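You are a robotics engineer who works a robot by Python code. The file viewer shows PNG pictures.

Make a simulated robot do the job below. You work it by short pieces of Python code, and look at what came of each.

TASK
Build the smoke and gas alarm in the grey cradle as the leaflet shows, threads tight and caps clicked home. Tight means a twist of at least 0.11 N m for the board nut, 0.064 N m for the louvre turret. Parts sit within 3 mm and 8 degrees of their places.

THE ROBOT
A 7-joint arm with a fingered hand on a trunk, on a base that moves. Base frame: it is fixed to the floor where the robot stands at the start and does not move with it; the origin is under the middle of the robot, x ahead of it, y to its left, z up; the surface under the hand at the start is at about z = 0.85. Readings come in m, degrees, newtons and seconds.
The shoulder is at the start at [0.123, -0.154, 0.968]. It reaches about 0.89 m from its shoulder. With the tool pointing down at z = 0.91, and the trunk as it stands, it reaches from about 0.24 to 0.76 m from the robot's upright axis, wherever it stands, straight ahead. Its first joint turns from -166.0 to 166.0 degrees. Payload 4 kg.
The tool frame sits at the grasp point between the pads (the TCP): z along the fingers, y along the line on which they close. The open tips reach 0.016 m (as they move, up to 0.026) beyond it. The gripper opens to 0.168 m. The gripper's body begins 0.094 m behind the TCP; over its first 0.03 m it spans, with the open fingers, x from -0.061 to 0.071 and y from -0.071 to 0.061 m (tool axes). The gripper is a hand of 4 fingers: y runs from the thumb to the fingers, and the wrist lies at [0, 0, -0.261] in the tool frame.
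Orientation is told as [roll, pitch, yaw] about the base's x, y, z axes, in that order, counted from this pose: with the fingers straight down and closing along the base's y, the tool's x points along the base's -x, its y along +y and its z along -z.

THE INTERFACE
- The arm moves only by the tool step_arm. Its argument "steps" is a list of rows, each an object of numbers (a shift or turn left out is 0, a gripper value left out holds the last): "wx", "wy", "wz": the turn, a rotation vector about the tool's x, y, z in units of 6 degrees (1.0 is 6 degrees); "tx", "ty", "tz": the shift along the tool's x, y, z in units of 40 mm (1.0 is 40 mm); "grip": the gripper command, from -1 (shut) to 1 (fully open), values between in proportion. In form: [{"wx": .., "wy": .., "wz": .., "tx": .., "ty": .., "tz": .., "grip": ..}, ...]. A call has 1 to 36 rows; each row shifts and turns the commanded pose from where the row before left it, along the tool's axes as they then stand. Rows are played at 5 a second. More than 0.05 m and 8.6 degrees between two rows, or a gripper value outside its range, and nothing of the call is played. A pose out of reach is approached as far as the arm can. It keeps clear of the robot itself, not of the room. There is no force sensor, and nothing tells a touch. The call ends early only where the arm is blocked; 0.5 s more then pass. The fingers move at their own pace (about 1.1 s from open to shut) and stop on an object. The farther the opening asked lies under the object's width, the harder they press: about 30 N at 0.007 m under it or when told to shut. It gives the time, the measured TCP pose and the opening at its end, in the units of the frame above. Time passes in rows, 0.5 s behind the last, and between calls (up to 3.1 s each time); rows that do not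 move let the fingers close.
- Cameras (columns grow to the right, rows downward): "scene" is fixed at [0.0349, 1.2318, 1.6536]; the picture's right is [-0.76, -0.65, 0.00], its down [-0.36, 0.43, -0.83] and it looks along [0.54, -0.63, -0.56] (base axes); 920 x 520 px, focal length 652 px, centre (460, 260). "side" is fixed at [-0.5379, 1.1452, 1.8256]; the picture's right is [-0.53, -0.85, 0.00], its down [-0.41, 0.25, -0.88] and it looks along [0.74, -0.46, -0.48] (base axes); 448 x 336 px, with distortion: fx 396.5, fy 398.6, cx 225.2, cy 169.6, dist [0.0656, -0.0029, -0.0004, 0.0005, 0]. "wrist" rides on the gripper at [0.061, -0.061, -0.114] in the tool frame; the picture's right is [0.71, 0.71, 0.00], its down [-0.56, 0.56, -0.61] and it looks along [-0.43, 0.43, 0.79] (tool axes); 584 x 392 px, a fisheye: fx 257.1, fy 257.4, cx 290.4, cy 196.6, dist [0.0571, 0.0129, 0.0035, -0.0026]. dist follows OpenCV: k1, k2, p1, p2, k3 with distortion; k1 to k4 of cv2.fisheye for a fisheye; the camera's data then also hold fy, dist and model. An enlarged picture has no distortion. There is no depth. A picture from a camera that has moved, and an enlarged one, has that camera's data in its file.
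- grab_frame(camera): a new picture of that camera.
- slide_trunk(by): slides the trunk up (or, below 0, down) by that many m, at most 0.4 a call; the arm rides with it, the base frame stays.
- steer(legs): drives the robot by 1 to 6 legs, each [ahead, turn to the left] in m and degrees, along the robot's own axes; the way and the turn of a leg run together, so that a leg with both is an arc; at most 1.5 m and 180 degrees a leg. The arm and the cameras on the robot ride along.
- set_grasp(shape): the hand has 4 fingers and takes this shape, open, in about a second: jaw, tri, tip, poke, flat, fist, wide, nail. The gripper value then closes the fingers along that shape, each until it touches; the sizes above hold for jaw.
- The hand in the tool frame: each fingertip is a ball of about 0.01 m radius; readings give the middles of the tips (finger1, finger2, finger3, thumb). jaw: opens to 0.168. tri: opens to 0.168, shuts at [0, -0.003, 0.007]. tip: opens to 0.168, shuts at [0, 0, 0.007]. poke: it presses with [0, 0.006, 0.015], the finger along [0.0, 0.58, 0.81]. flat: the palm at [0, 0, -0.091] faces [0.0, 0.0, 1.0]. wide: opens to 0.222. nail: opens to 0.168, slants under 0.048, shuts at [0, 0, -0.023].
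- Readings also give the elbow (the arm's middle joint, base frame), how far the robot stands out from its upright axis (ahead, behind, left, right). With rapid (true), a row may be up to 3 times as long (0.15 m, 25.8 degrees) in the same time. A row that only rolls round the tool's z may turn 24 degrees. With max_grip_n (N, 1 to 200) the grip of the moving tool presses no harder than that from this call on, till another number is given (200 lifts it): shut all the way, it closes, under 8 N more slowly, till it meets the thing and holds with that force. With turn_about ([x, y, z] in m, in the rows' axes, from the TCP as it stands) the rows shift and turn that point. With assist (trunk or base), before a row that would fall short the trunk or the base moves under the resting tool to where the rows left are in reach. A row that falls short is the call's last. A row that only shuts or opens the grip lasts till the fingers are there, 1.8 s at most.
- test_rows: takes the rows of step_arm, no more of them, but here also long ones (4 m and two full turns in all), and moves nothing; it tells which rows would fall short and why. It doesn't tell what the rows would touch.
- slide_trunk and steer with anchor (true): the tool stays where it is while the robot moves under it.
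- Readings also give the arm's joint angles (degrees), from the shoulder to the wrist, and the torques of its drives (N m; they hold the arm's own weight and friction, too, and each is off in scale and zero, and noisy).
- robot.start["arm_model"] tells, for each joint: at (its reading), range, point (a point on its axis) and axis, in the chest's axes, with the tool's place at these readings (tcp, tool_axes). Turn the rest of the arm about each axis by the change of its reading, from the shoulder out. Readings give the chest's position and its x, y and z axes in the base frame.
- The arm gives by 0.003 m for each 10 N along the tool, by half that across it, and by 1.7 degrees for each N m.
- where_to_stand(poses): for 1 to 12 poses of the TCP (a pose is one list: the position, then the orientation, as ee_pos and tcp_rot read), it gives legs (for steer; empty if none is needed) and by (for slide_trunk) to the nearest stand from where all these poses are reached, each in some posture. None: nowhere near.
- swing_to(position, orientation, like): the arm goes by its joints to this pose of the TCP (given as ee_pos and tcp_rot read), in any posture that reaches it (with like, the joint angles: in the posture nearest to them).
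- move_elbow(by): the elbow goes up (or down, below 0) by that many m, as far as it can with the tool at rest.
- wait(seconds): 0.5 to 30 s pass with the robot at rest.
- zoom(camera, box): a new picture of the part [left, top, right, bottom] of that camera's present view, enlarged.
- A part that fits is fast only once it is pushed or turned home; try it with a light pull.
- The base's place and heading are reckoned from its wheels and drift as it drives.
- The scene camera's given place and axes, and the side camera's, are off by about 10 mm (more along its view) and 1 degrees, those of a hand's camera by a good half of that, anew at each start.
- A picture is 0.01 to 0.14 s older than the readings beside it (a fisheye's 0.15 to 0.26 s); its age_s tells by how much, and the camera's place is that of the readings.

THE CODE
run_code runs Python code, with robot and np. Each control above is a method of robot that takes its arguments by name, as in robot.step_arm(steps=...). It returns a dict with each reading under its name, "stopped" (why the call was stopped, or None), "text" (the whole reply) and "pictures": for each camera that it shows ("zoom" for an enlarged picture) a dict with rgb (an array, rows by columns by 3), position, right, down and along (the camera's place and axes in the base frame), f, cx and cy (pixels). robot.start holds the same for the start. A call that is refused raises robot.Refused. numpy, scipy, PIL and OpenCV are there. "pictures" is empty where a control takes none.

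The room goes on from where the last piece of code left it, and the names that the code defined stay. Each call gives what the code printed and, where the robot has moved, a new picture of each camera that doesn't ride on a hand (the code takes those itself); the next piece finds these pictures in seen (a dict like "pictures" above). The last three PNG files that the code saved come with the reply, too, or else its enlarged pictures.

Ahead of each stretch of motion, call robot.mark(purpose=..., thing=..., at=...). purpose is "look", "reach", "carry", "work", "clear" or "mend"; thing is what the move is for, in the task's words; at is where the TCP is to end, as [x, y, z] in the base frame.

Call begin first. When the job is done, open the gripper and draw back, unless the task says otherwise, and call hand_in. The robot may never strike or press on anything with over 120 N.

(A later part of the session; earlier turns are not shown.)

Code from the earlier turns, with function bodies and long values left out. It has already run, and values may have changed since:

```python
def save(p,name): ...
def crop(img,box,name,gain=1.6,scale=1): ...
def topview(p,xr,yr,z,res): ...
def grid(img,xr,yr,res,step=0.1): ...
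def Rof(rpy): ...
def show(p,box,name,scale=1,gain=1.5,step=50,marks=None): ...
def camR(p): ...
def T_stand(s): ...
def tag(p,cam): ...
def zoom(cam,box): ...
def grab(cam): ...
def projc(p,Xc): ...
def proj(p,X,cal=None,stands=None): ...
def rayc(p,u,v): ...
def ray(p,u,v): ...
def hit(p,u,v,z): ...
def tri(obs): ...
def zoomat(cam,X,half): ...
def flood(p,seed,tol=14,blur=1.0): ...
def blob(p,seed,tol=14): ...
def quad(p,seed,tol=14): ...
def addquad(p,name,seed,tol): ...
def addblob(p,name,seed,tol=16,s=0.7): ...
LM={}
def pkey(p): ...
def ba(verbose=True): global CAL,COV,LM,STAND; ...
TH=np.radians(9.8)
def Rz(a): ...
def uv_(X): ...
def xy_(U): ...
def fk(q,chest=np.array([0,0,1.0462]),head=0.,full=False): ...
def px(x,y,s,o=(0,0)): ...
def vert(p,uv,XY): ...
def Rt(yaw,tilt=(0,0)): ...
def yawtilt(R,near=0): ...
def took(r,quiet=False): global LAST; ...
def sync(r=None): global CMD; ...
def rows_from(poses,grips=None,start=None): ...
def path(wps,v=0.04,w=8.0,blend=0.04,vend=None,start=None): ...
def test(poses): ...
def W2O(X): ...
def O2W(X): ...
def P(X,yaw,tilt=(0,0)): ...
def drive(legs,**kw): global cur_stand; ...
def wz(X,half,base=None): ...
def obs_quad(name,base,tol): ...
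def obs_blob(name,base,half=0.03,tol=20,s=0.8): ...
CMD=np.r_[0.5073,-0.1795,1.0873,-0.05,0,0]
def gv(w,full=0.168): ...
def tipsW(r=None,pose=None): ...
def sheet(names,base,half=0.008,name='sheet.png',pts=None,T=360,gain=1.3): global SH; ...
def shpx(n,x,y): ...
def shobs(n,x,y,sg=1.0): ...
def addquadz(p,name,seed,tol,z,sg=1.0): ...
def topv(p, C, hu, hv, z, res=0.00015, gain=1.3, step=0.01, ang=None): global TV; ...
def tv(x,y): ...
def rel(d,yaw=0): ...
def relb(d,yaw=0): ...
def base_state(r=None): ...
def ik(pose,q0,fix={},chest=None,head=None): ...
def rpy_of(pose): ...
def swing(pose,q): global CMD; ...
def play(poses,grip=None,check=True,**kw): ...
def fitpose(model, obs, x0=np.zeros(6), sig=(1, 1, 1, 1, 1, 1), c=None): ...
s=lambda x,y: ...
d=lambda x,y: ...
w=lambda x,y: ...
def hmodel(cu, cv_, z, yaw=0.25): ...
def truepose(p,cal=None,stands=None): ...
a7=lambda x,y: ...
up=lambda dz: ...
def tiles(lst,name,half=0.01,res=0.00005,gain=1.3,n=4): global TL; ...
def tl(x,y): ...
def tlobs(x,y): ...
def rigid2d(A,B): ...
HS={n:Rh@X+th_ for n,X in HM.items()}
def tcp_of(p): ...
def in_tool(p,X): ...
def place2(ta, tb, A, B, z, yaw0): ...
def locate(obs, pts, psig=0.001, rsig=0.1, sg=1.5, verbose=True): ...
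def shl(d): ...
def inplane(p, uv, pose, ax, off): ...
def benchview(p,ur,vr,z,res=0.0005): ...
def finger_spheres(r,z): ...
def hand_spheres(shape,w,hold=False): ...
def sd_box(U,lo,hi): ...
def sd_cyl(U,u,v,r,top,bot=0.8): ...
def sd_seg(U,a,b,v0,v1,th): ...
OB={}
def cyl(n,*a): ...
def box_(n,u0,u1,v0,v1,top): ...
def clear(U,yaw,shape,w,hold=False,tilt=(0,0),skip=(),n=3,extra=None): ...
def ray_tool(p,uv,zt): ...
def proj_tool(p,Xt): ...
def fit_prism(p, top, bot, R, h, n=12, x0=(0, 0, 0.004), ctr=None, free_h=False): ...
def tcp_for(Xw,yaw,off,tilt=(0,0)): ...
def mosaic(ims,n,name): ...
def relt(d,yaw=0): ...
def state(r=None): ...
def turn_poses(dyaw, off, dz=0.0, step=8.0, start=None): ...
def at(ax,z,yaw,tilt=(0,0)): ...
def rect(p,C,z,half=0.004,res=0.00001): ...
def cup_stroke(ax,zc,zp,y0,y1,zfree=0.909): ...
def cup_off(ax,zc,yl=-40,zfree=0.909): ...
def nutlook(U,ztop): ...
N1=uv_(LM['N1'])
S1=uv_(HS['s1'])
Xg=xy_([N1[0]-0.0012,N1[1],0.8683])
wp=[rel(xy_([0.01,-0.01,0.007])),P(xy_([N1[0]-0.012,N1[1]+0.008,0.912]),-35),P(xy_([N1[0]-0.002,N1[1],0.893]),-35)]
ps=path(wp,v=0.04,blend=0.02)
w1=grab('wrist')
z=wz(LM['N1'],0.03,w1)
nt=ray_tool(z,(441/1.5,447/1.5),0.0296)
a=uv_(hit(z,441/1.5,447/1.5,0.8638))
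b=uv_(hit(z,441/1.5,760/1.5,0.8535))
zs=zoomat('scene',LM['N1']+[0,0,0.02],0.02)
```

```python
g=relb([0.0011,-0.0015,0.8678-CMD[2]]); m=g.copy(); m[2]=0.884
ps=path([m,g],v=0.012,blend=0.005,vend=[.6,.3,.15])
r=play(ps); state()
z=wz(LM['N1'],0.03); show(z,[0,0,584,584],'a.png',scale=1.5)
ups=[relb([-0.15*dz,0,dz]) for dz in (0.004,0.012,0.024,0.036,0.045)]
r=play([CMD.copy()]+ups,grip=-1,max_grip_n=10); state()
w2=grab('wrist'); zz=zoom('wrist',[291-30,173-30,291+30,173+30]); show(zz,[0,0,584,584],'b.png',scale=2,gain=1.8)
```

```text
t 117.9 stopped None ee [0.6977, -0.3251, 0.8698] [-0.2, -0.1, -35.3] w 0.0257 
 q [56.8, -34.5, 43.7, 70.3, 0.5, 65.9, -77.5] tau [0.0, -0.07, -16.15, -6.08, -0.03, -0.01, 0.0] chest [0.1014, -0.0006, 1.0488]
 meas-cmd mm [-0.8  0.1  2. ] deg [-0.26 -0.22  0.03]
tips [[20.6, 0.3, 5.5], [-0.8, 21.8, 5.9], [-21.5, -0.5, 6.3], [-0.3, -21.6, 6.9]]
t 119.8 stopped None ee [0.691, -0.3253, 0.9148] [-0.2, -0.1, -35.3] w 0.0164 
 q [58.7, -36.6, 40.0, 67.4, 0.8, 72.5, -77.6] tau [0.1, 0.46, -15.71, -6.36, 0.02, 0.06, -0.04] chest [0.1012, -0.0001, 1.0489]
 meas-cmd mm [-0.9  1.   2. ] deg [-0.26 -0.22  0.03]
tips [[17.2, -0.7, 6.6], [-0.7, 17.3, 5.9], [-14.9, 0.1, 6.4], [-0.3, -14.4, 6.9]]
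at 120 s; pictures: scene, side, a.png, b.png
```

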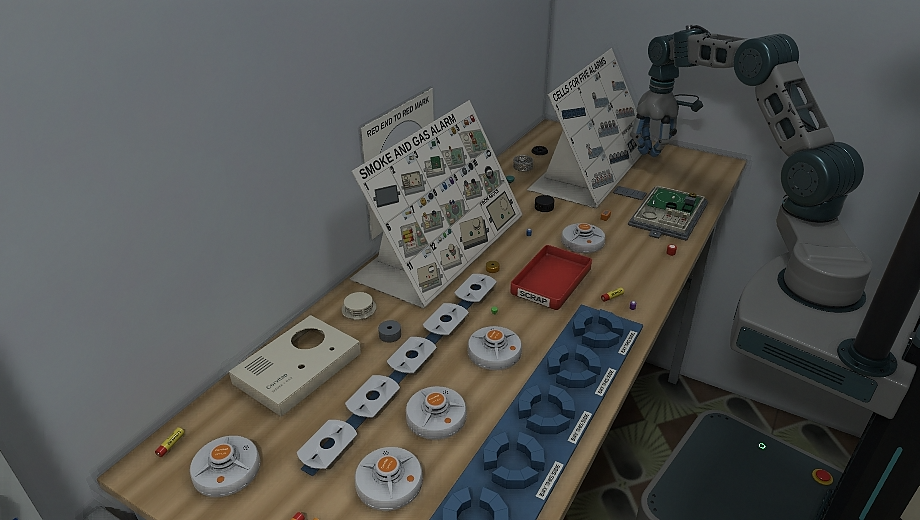

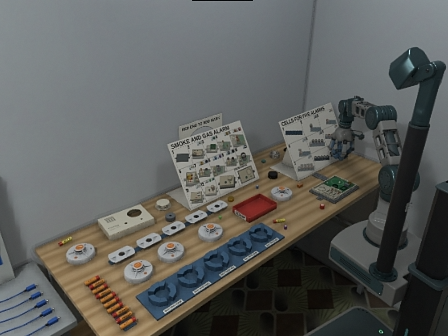

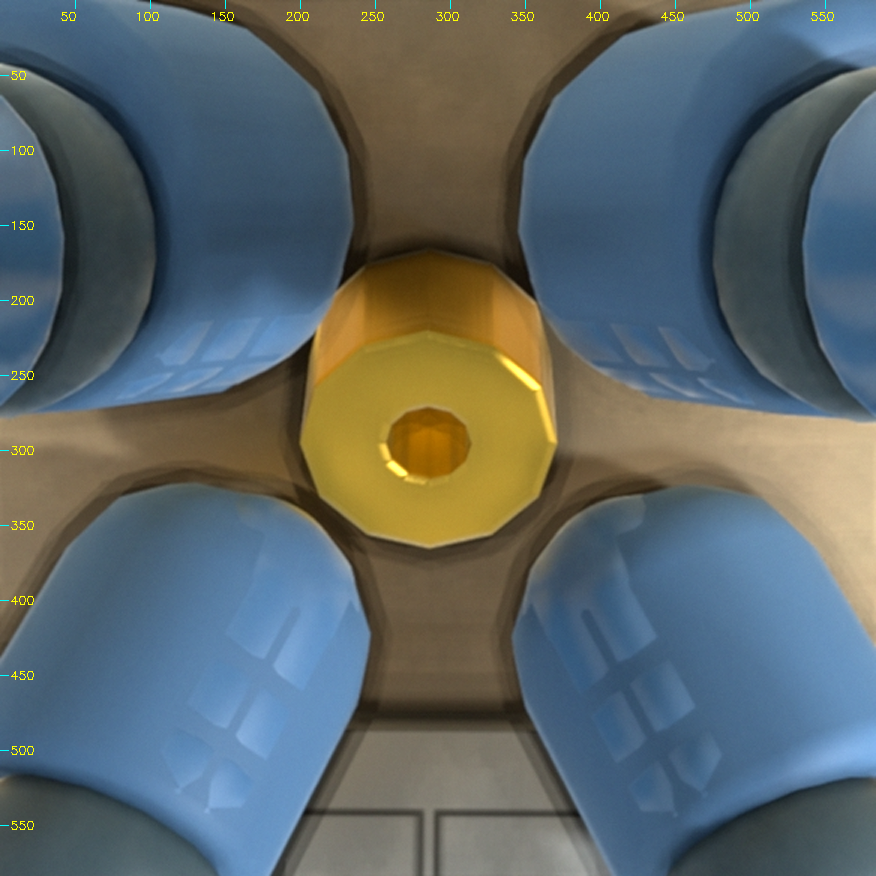

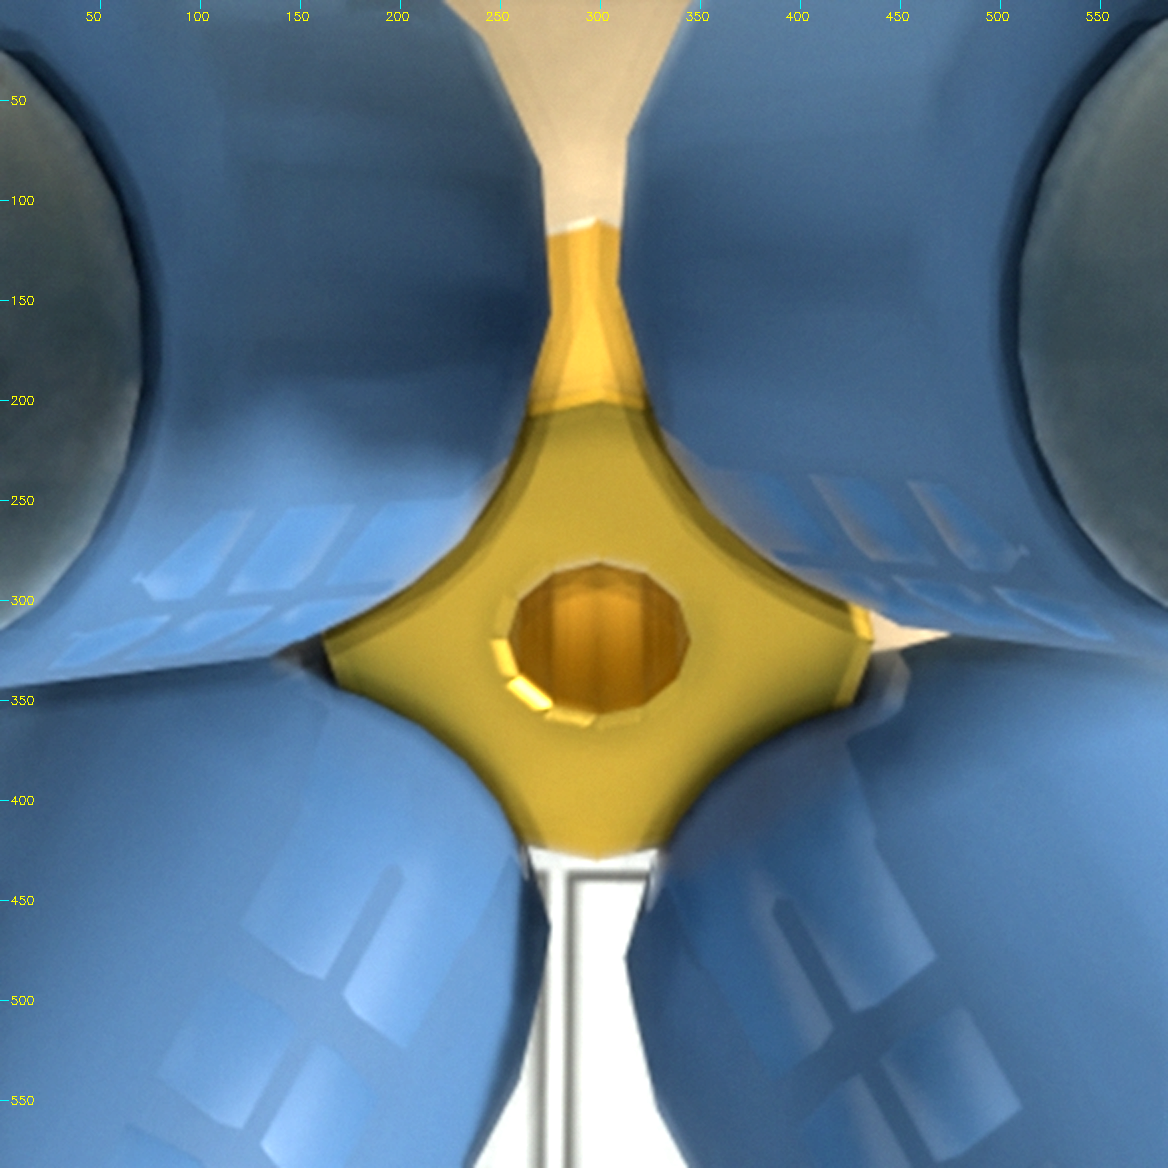

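```python
OB.pop('N1',None)
top={0:(598,402),3:(874,640),6:(598,859),9:(322,637)}; bot={0:(598,220)}
top={k:np.array(v)/2 for k,v in top.items()}; bot={k:np.array(v)/2 for k,v in bot.items()}
x=fit_prism(zz,top,bot,0.00895,0.0117,ctr=np.array([599,638])/2)
print(ray_tool(zz,(299.5,319),0.0042)*1000)
NT=ray_tool(zz,(299.5,319),0.0042); NB=NT+[0,0,0.0118]
s1w=HS['s1t'].copy()
Xh=tcp_for(s1w+[0,0,0.017],60,NB)
wp=[P(xy_([0.575,-0.30,0.925]),20),P(Xh,60)]
ps=path(wp,v=0.04,w=8.4,blend=0.05); print(len(ps),min(clear(uv_(O2W(p[:3])),p[3],'jaw',0.014,n=1)[0] for p in ps))
robot.mark(purpose='carry',thing='board nut',at=[float(x) for x in W2O(tcp_for(s1w-[0,0,0.008],60,NB))])
r=play(ps); state(); print(r["joints allow a turn about the tool's z of"])
w3=grab('wrist'); show(w3,[0,0,584,392],'a.png',scale=2)
```

```text
top centre mm [0.32 0.79 4.78] tilt deg [0.4 0.8] phase -44.9 h 11.7 rms 0.43
[0.63988582 0.51911275 4.2       ]
14 (18.2, 'stud1', 'f29')
t 123.0 stopped None ee [0.5777, -0.1218, 0.9162] [0.2, 0.0, 59.9] w 0.0157 
 q [68.2, -73.4, 13.1, 108.5, -0.2, 58.5, -144.6] tau [0.02, 0.44, -10.09, -6.09, -0.09, 0.05, 0.03] chest [0.101, -0.0001, 1.0489]
 meas-cmd mm [-0.2  0.6  0.8] deg [-0.06  0.1   0.17]
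tips [[17.2, -0.7, 6.6], [-0.7, 17.3, 5.9], [-14.9, 0.1, 6.4], [-0.3, -14.4, 6.9]]
[320.0, -20.0]
at 123 s; pictures: scene, side, a.png
```

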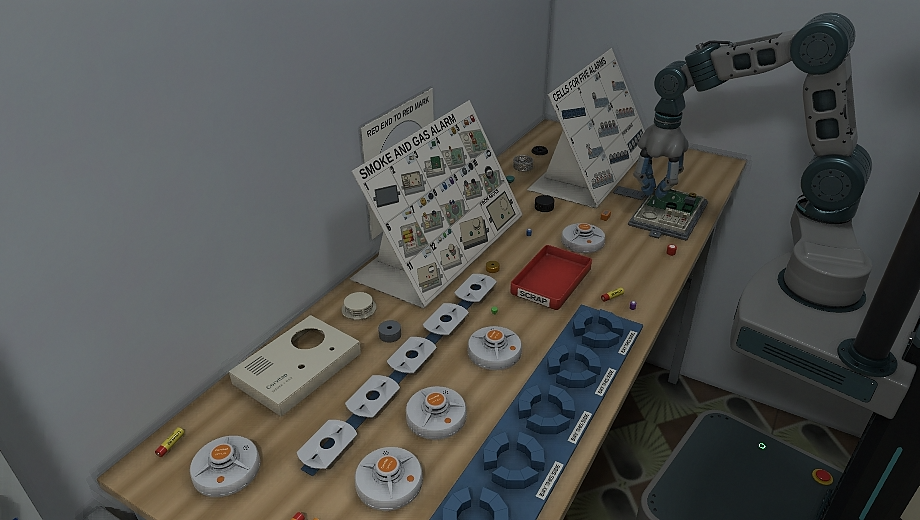

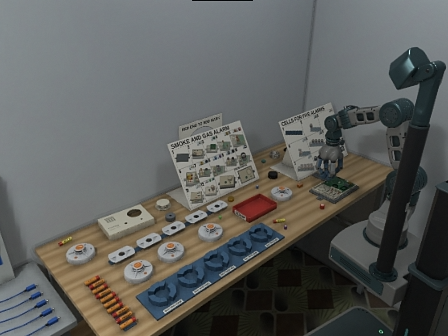

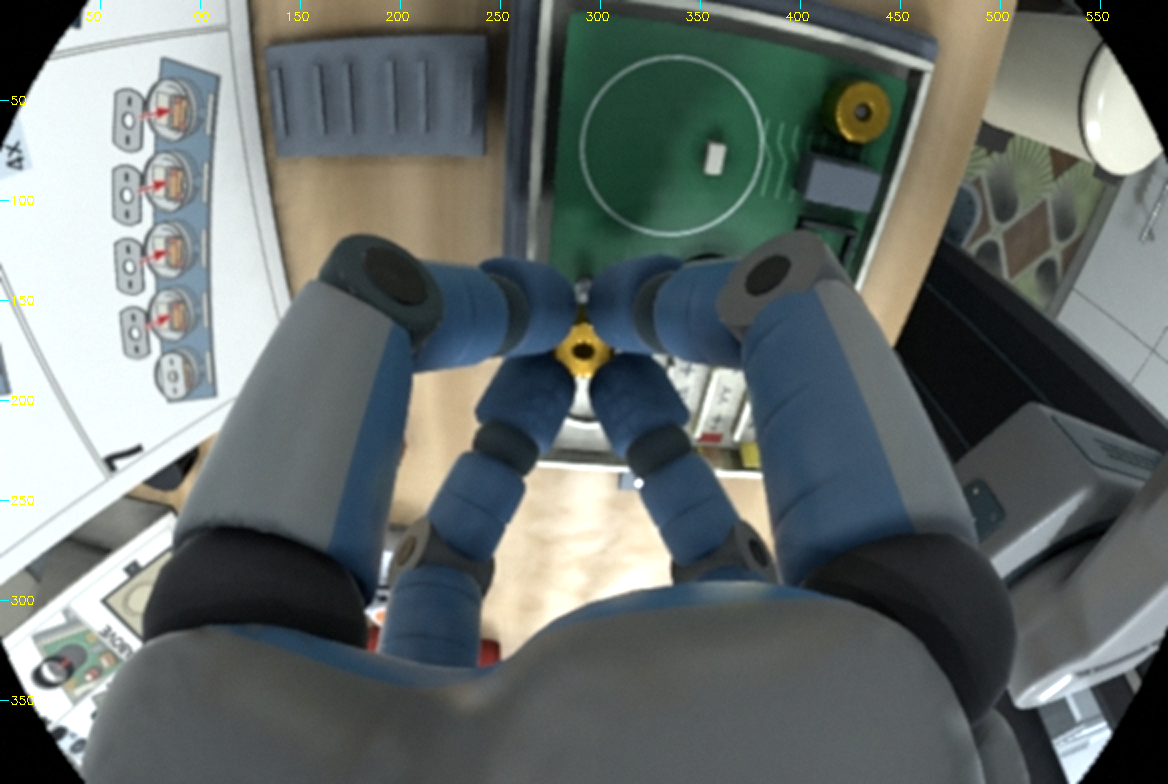

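```python
HS['s2t']=np.r_[HS['s2'][:2],0.8824]; HS['s1b']=np.r_[HS['s1'][:2],0.8723]
za=wz(HS['s1t']+[0,0,0.004],0.012,w3)
names=['s2t','hFL','r2NR','r2FR']
Z={n:wz(HS[n],0.012,w3) for n in names}
mosaic([show(za,[0,0,584,584],None,marks=[proj(za,HS['s1t']),proj(za,HS['s1b'])])]+[show(Z[n],[0,0,584,584],None,marks=[proj(Z[n],HS[n])]) for n in names],3,'a.png')
VB={n:wz(xy_(U),h,w3) for n,U,h in [('peg',[0.52,-0.2665,0.873],0.035),('pegz',[0.514,-0.2665,0.874],0.012)]}
show(za,[150,120,450,480],'b.png',scale=3,gain=2.2,marks=[proj(za,HS['s1t']),proj(za,HS['s1b'])])
```

```text
at 123 s; pictures: a.png, b.png
```

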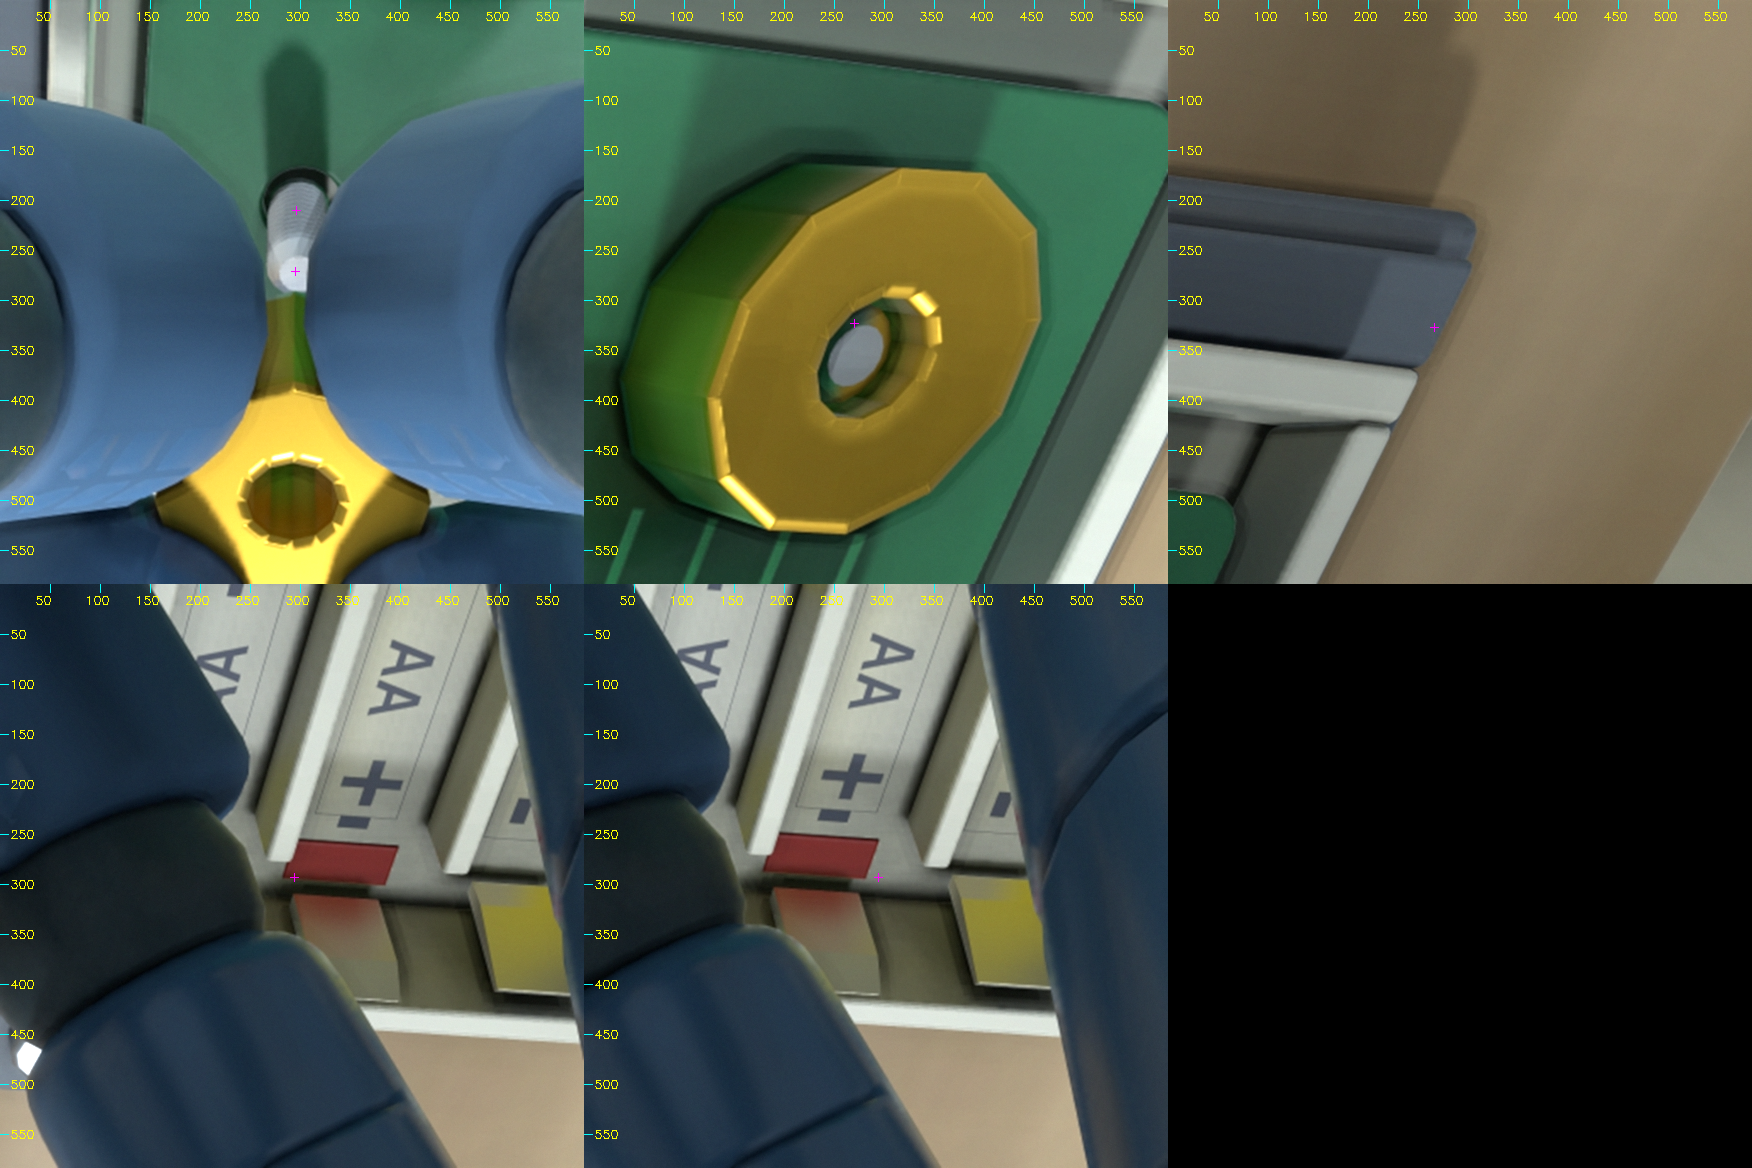

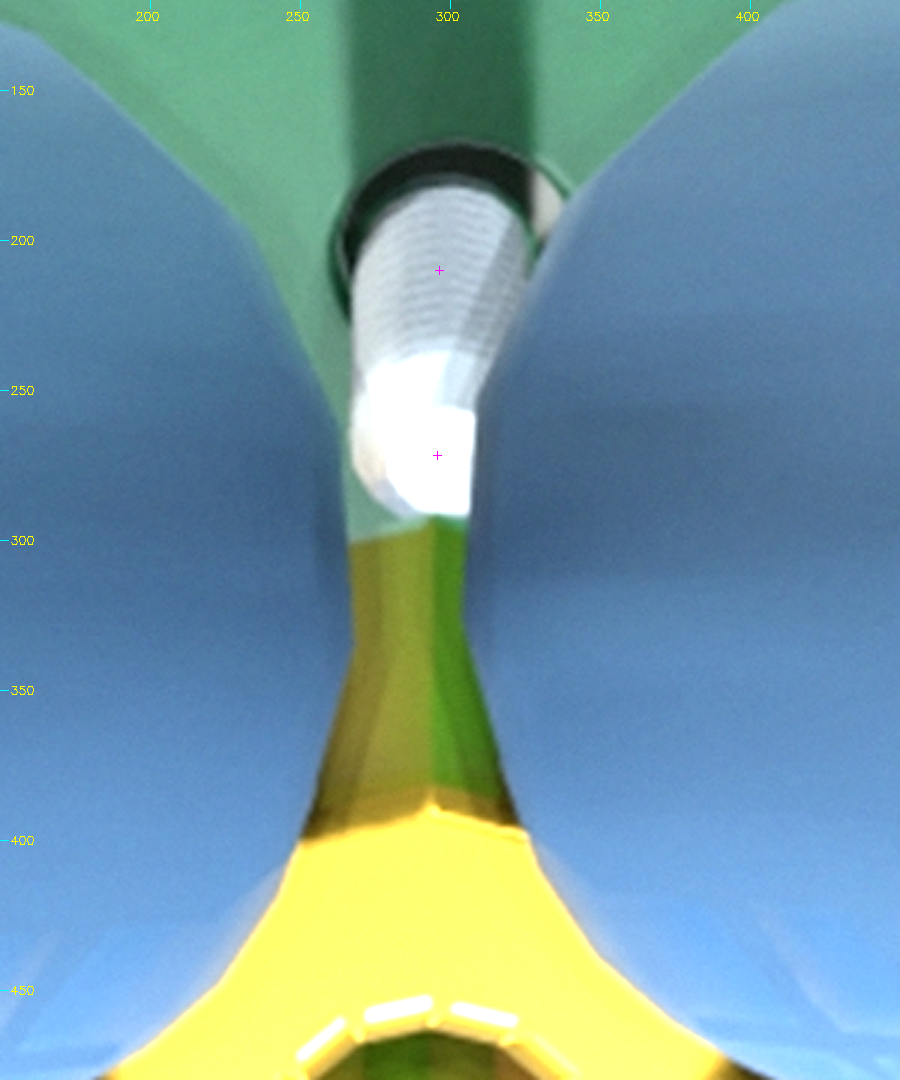

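```python
zt=in_tool(w3,HS['s1t'])[2]; print(zt,uv_(tcp_of(w3)[0]),uv_(O2W(CMD[:3])))
zt=CMD[2]+0.001-0.8824
st=ray_tool(za,(299,272),zt); sb=ray_tool(za,(299,209),zt+0.0101); nh=ray_tool(za,(293,501),0.0043); print(st*1000,sb*1000,nh*1000)
NT=nh; d=(st+sb)/2-(nh+[0.00016,-0.00008,0]); print(d*1000)
dz=zt-(0.0043+0.0118)+0.0081
ps=path([relt([d[0],d[1],0.010]),relt([d[0],d[1],dz+0.0005])],v=0.008,blend=0.004,vend=[.6,.4,.3,.2])
r=play(ps); state(); print(CMD)
z4=zoom('wrist',[291-45,165-45,291+45,165+45]); show(z4,[0,0,584,584],'b.png',scale=1.5)
```

```text
0.03339336024977213 [ 0.5482261  -0.21666731  0.91581876] [ 0.54816661 -0.21822433  0.91542599]
[1.77783194e+00 2.59046487e-03 3.40259942e+01] [ 2.03422126 -0.16720587 44.12599421] [0.57902566 0.39732033 4.3       ]
[ 1.16700094 -0.39962804 34.77599421]
t 124.8 stopped None ee [0.5787, -0.1238, 0.89] [0.1, -0.1, 59.8] w 0.0156 
 q [68.5, -73.5, 15.7, 110.7, -0.2, 53.7, -144.6] tau [-0.04, -0.83, -10.78, -4.4, -0.45, 0.38, 0.0] chest [0.1012, -0.0003, 1.0489]
 meas-cmd mm [ 1.  -0.2  1.1] deg [-0.16  0.14  0.04]
tips [[17.2, -0.7, 6.6], [0.2, 15.8, 6.2], [-14.9, 0.1, 6.4], [0.2, -15.8, 5.7]]
[ 0.57768842 -0.1236481   0.8889     59.95820698  0.          0.        ]
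at 125 s; pictures: scene, side, b.png
```

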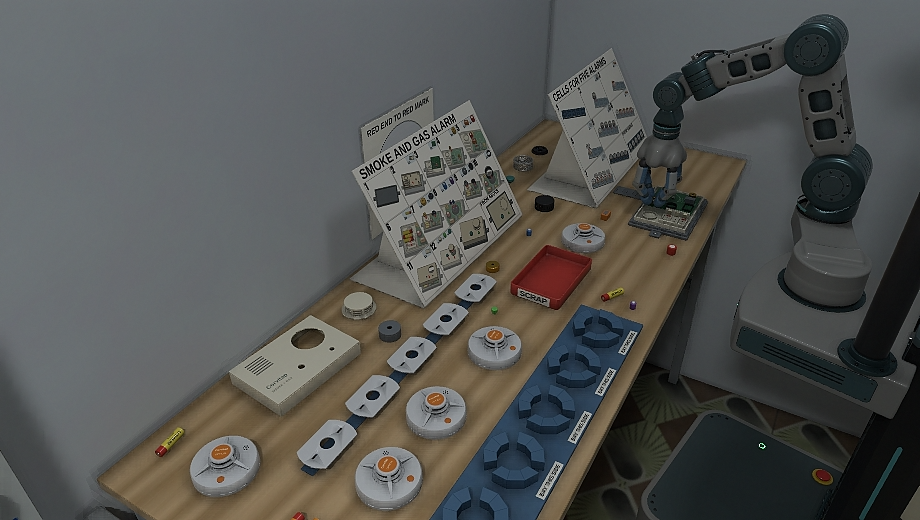

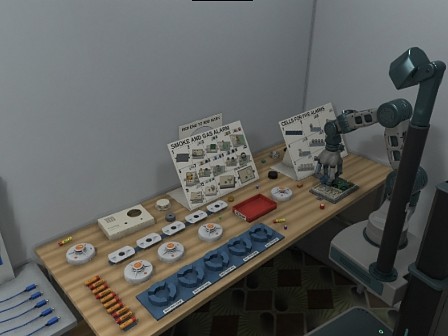

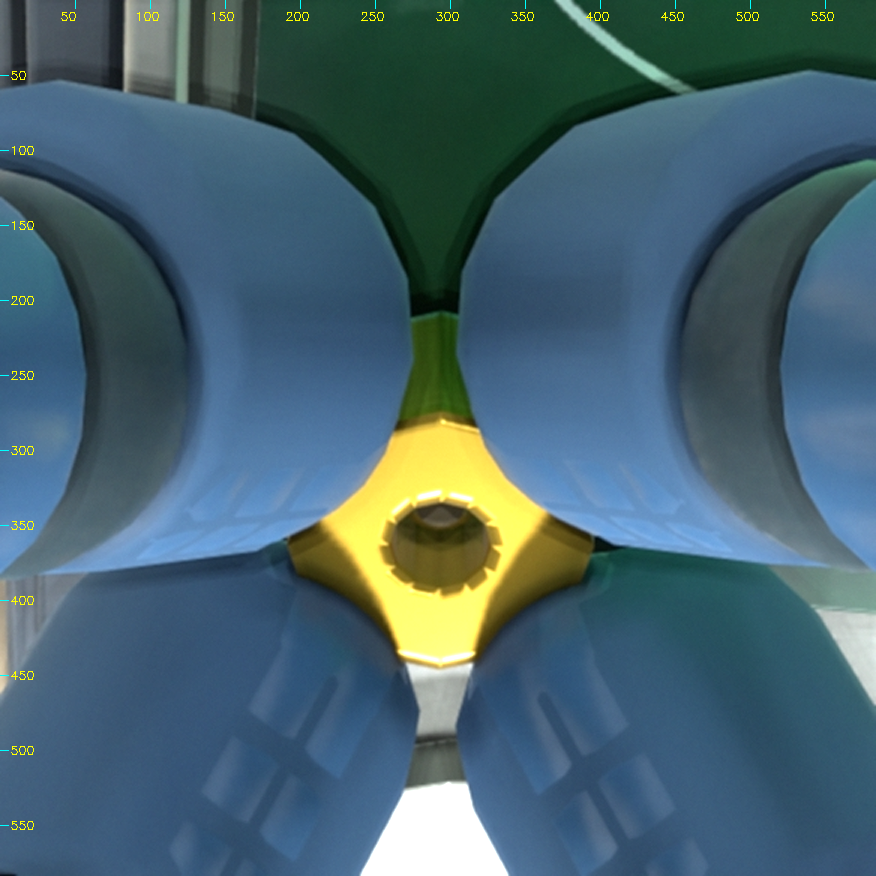

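```python
nh=ray_tool(z4,(441/1.5,543/1.5),0.0042); print(nh*1000)
AX1=CMD[:3]+Rt(CMD[3])@np.array([0.0008,0.0000,0.0042]); print(AX1,uv_(O2W(AX1)))
robot.mark(purpose='work',thing='board nut',at=[float(x) for x in CMD[:3]])
z0=CMD[2]-0.0004
ps=[at(AX1,z0,57),at(AX1,z0,50)]+[at(AX1,z0,y) for y in np.linspace(50,-215,15)[1:]]
r=play(ps); state()
z5=zoom('wrist',[291-45,165-45,291+45,165+45]); show(z5,[0,0,584,584],'b.png',scale=1.5)
```

```text
[ 0.81128224 -0.07889208  4.2       ]
[ 0.57728791 -0.12434063  0.8847    ] [ 0.54721454 -0.21999135  0.8847    ]
t 128.6 stopped None ee [0.5765, -0.1233, 0.8893] [0.1, 0.1, 144.9] w 0.0152 
 q [53.8, -56.0, 8.2, 120.8, 0.2, 51.0, 127.1] tau [0.4, -0.2, -9.09, -4.95, 0.17, -0.18, 0.01] chest [0.1019, -0.0, 1.0488]
 meas-cmd mm [-0.8  1.   0.8] deg [-0.1  -0.14 -0.02]
tips [[17.2, -0.7, 6.6], [0.2, 15.8, 6.2], [-14.9, 0.1, 6.4], [0.2, -15.8, 5.7]]
at 129 s; pictures: scene, side, b.png
```

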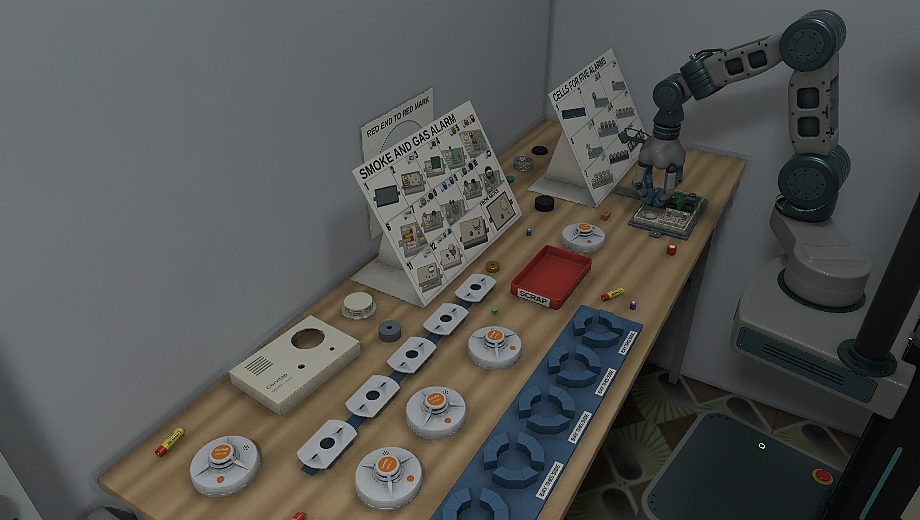

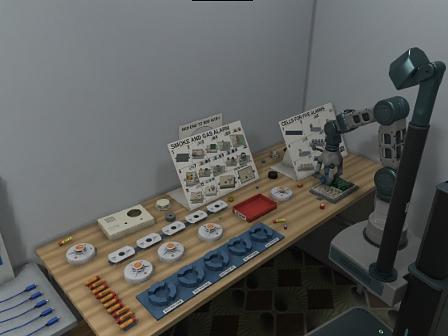

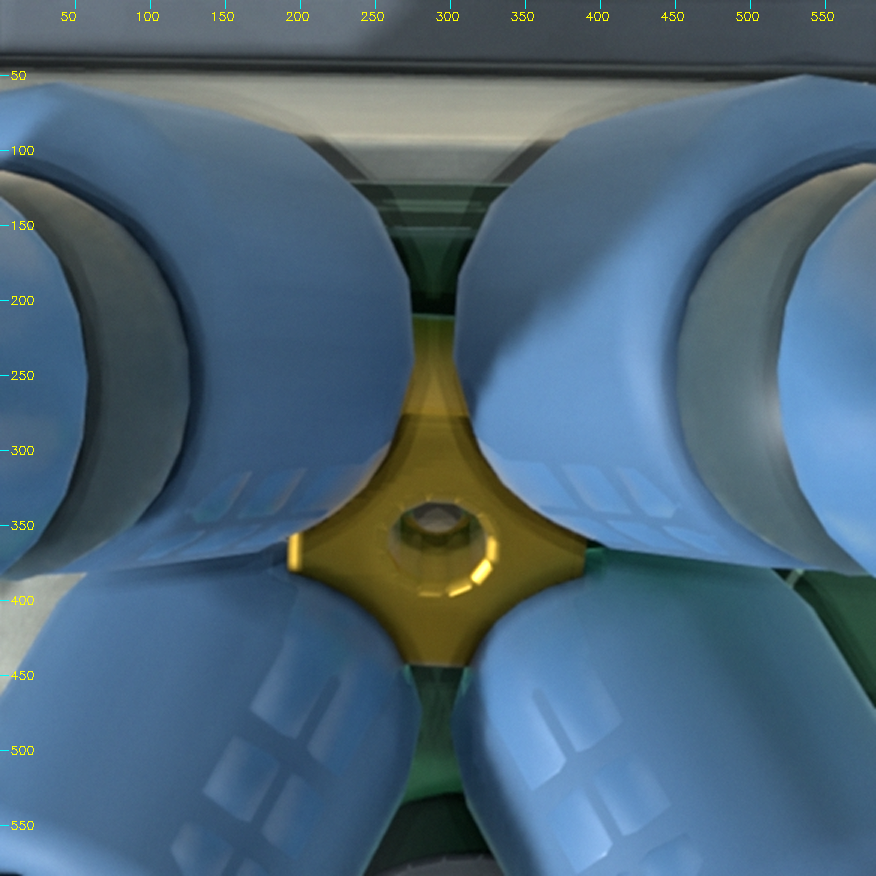

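```python
def side_stroke(ax,zg,y0,y1,F,zfree=0.897):
    y=CMD[3]
    ps=[CMD.copy(),at(ax,(zg+zfree)/2,y+2),at(ax,zfree,y+8)]
    ps+=[at(ax,zfree,q) for q in np.linspace(y+8,y0-9,int(np.ceil((y0-y-17)/23.5))+1)[1:]]+[at(ax,(zg+zfree)/2-0.001,y0-2),at(ax,zg,y0)]
    play(ps,grip=gv(0.023),max_grip_n=200,quiet=True)
    ps=[at(ax,zg,y0),at(ax,zg,y0-8)]+[at(ax,zg,q) for q in np.linspace(y0-8,y1,int(np.ceil((y0-8-y1)/21))+1)[1:]]
    r=play(ps,grip=-1,max_grip_n=F); state(); return r
r=side_stroke(AX1,0.8885,62,-222,14)
z6=zoom('wrist',[291-45,165-45,291+45,165+45]); mosaic([show(p,[170,240,420,470],None,scale=3) for p in (z5,z6)],2,'b.png')
```

```text
t 137.0 stopped None ee [0.5781, -0.1234, 0.8884] [-0.2, 0.0, 137.8] w 0.0137 
 q [56.4, -59.1, 9.5, 119.3, -0.1, 51.1, 134.7] tau [1.41, 0.0, -9.91, -4.63, -0.03, 0.65, 0.01] chest [0.1022, -0.0, 1.0486]
 meas-cmd mm [ 0.8  0.9 -0.1] deg [-0.2   0.15 -0.13]
tips [[14.2, 0.6, 5.3], [-0.7, 16.1, 5.9], [-16.9, 0.0, 4.4], [-0.1, -14.0, 6.1]]
at 137 s; pictures: scene, side, b.png
```

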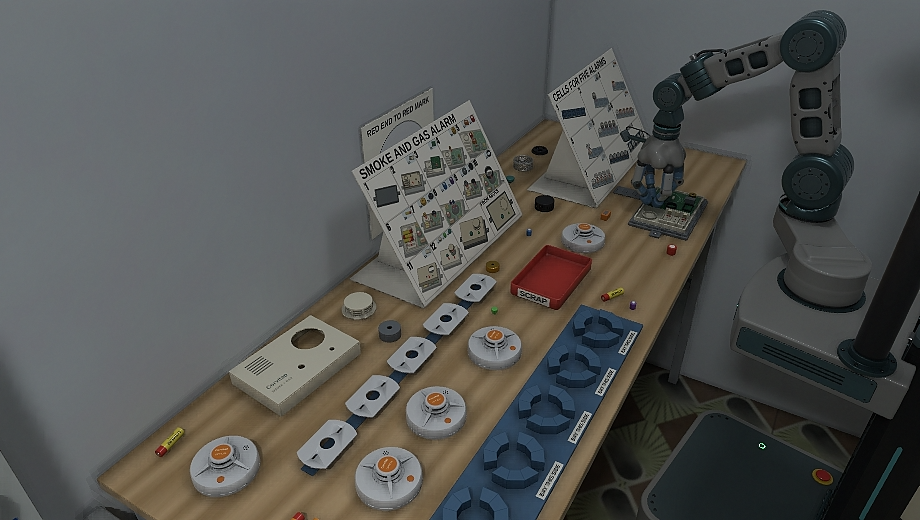

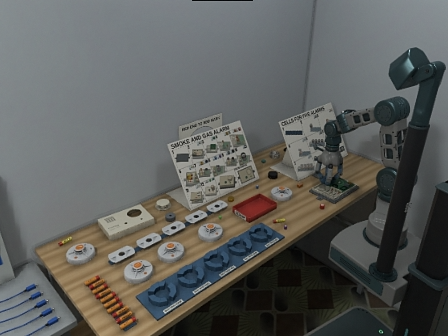

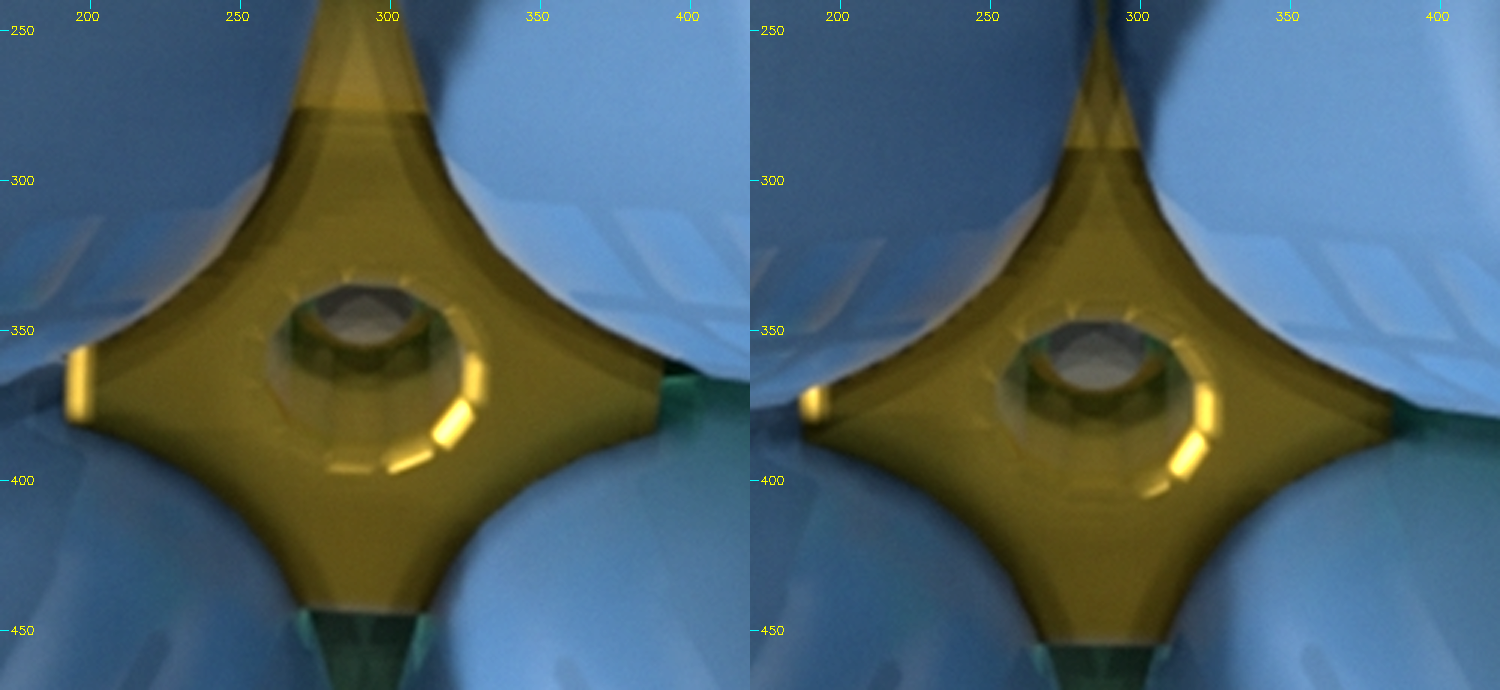

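```python
r=side_stroke(AX1,0.8882,66,-228,16)
z7_=zoom('wrist',[291-45,165-45,291+45,165+45]); mosaic([show(p,[170,240,420,470],None,scale=3) for p in (z6,z7_)],2,'b.png')
```

```text
t 145.3 stopped None ee [0.5774, -0.1234, 0.8888] [-0.1, -0.1, 131.6] w 0.015 
 q [54.1, -55.9, 8.5, 120.7, -0.3, 50.8, 140.4] tau [0.41, 0.72, -9.26, -5.62, 0.22, 0.37, 0.0] chest [0.102, 0.0001, 1.0488]
 meas-cmd mm [0.1 0.9 0.6] deg [-0.4   0.14 -0.01]
tips [[15.7, -0.3, 6.0], [-0.1, 15.5, 6.4], [-15.0, 0.2, 6.5], [0.2, -15.4, 5.7]]
at 145 s; pictures: scene, side, b.png
```

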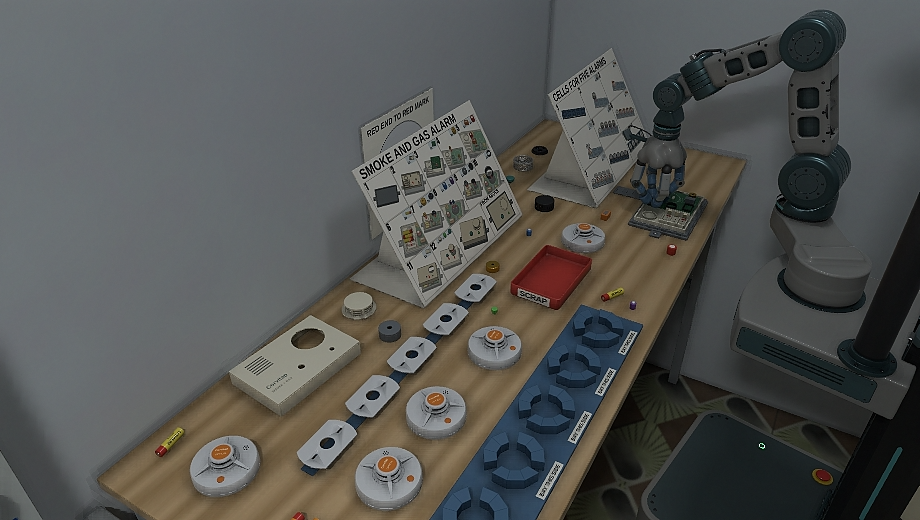

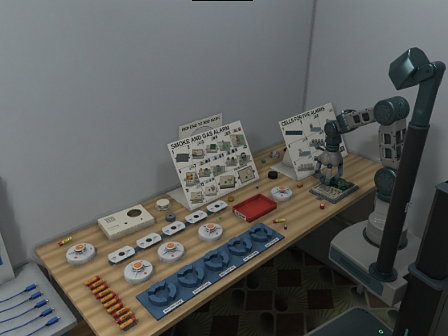

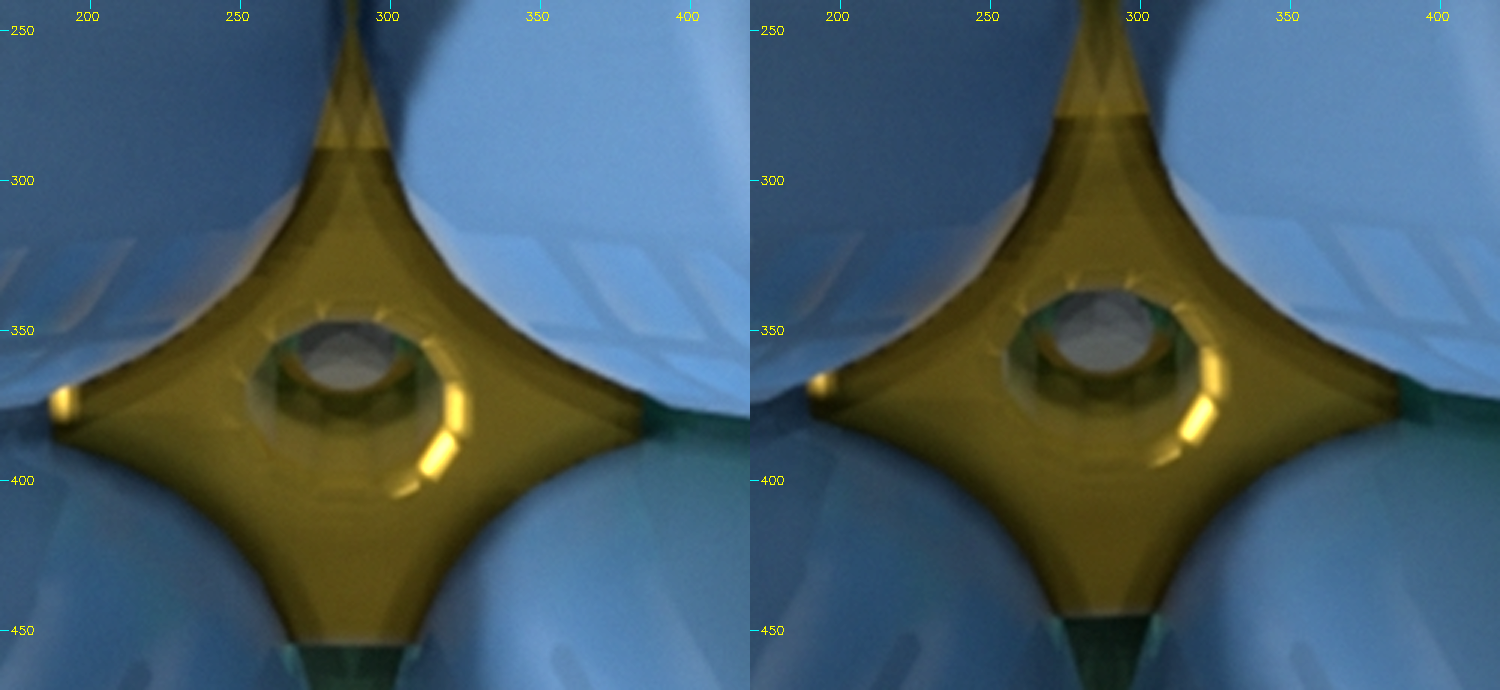

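```python
r=side_stroke(AX1,0.8882,55,-55,14)
z8=zoom('wrist',[291-45,165-45,291+45,165+45]); mosaic([show(p,[170,240,420,470],None,scale=3) for p in (z7_,z8)],2,'b.png')
```

```text
t 151.4 stopped None ee [0.576, -0.1236, 0.8889] [0.1, -0.2, -55.1] w 0.0133 
 q [64.9, -69.5, 13.4, 113.8, 0.1, 52.6, -30.6] tau [0.19, 0.51, -9.76, -5.38, 0.05, 0.18, 0.03] chest [0.1009, -0.0004, 1.0478]
 meas-cmd mm [-1.3  0.7  0.7] deg [-0.1  -0.11 -0.2 ]
tips [[14.5, -0.2, 6.5], [0.2, 15.0, 5.7], [-15.3, 0.1, 6.1], [0.4, -15.2, 5.4]]
at 151 s; pictures: scene, side, b.png
```

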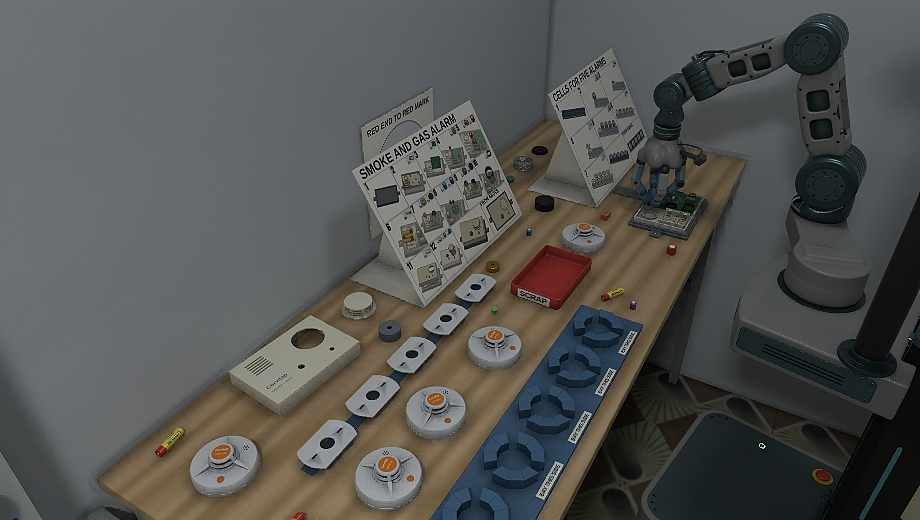

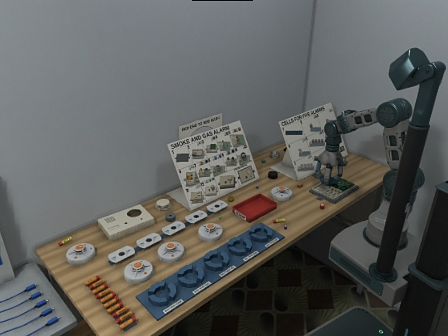

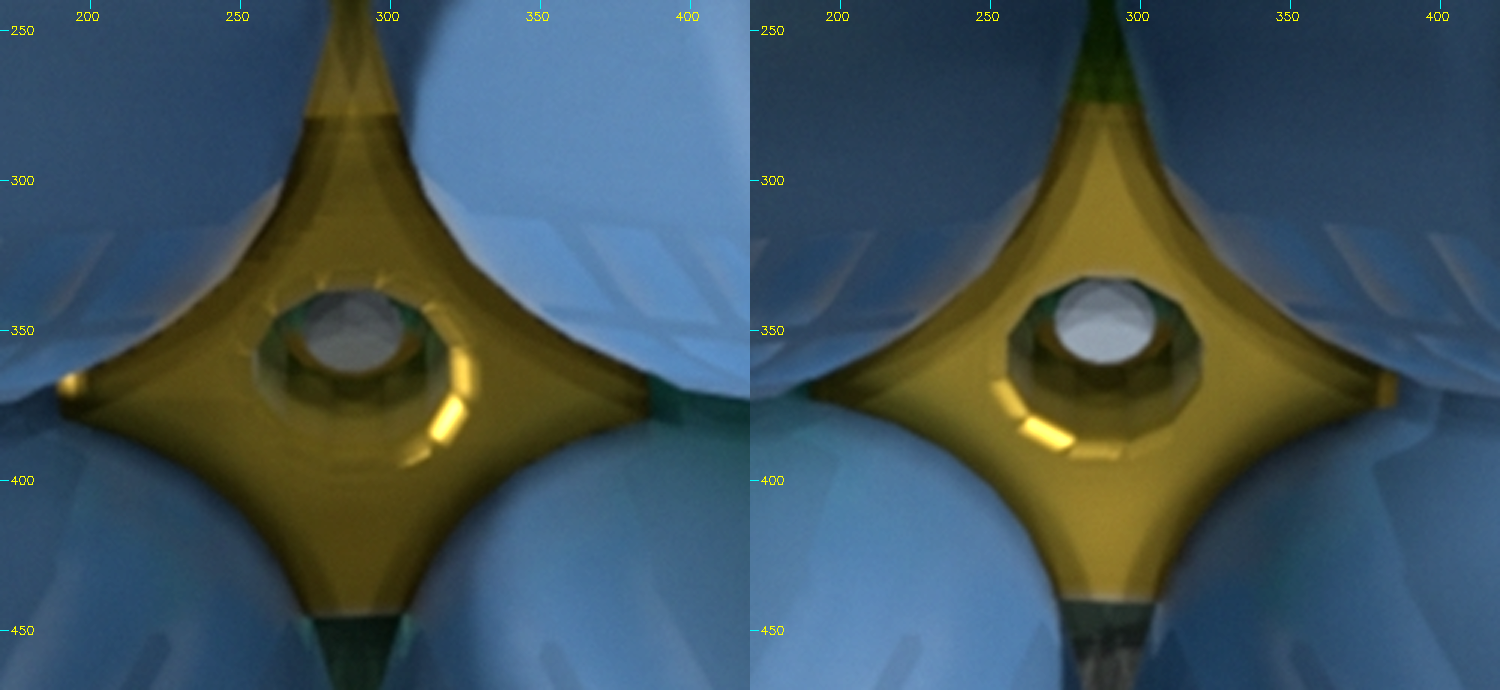

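```python
def more(ax,z,dy,**kw):
    y=CMD[3]; n=int(np.ceil(abs(dy)/10)); r=play([at(ax,z,y+dy*(i+1)/n) for i in range(n)],**kw); state(); return zoom('wrist',[291-45,165-45,291+45,165+45])
z9=more(AX1,0.8882,-20)
mosaic([show(p,[170,240,420,470],None,scale=3) for p in (z8,z9)],2,'b.png')
```

```text
t 152.1 stopped None ee [0.576, -0.1236, 0.8888] [0.2, -0.2, -74.9] w 0.0133 
 q [63.3, -67.7, 12.6, 115.0, 0.2, 52.3, -11.0] tau [0.71, 0.74, -9.78, -4.27, 0.26, 0.58, 0.02] chest [0.101, -0.0003, 1.0478]
 meas-cmd mm [-1.3  0.7  0.6] deg [ 0.1  -0.14 -0.25]
tips [[14.5, -0.2, 6.5], [0.2, 15.0, 5.7], [-15.3, 0.1, 6.1], [0.4, -15.2, 5.4]]
at 152 s; pictures: scene, side, b.png
```

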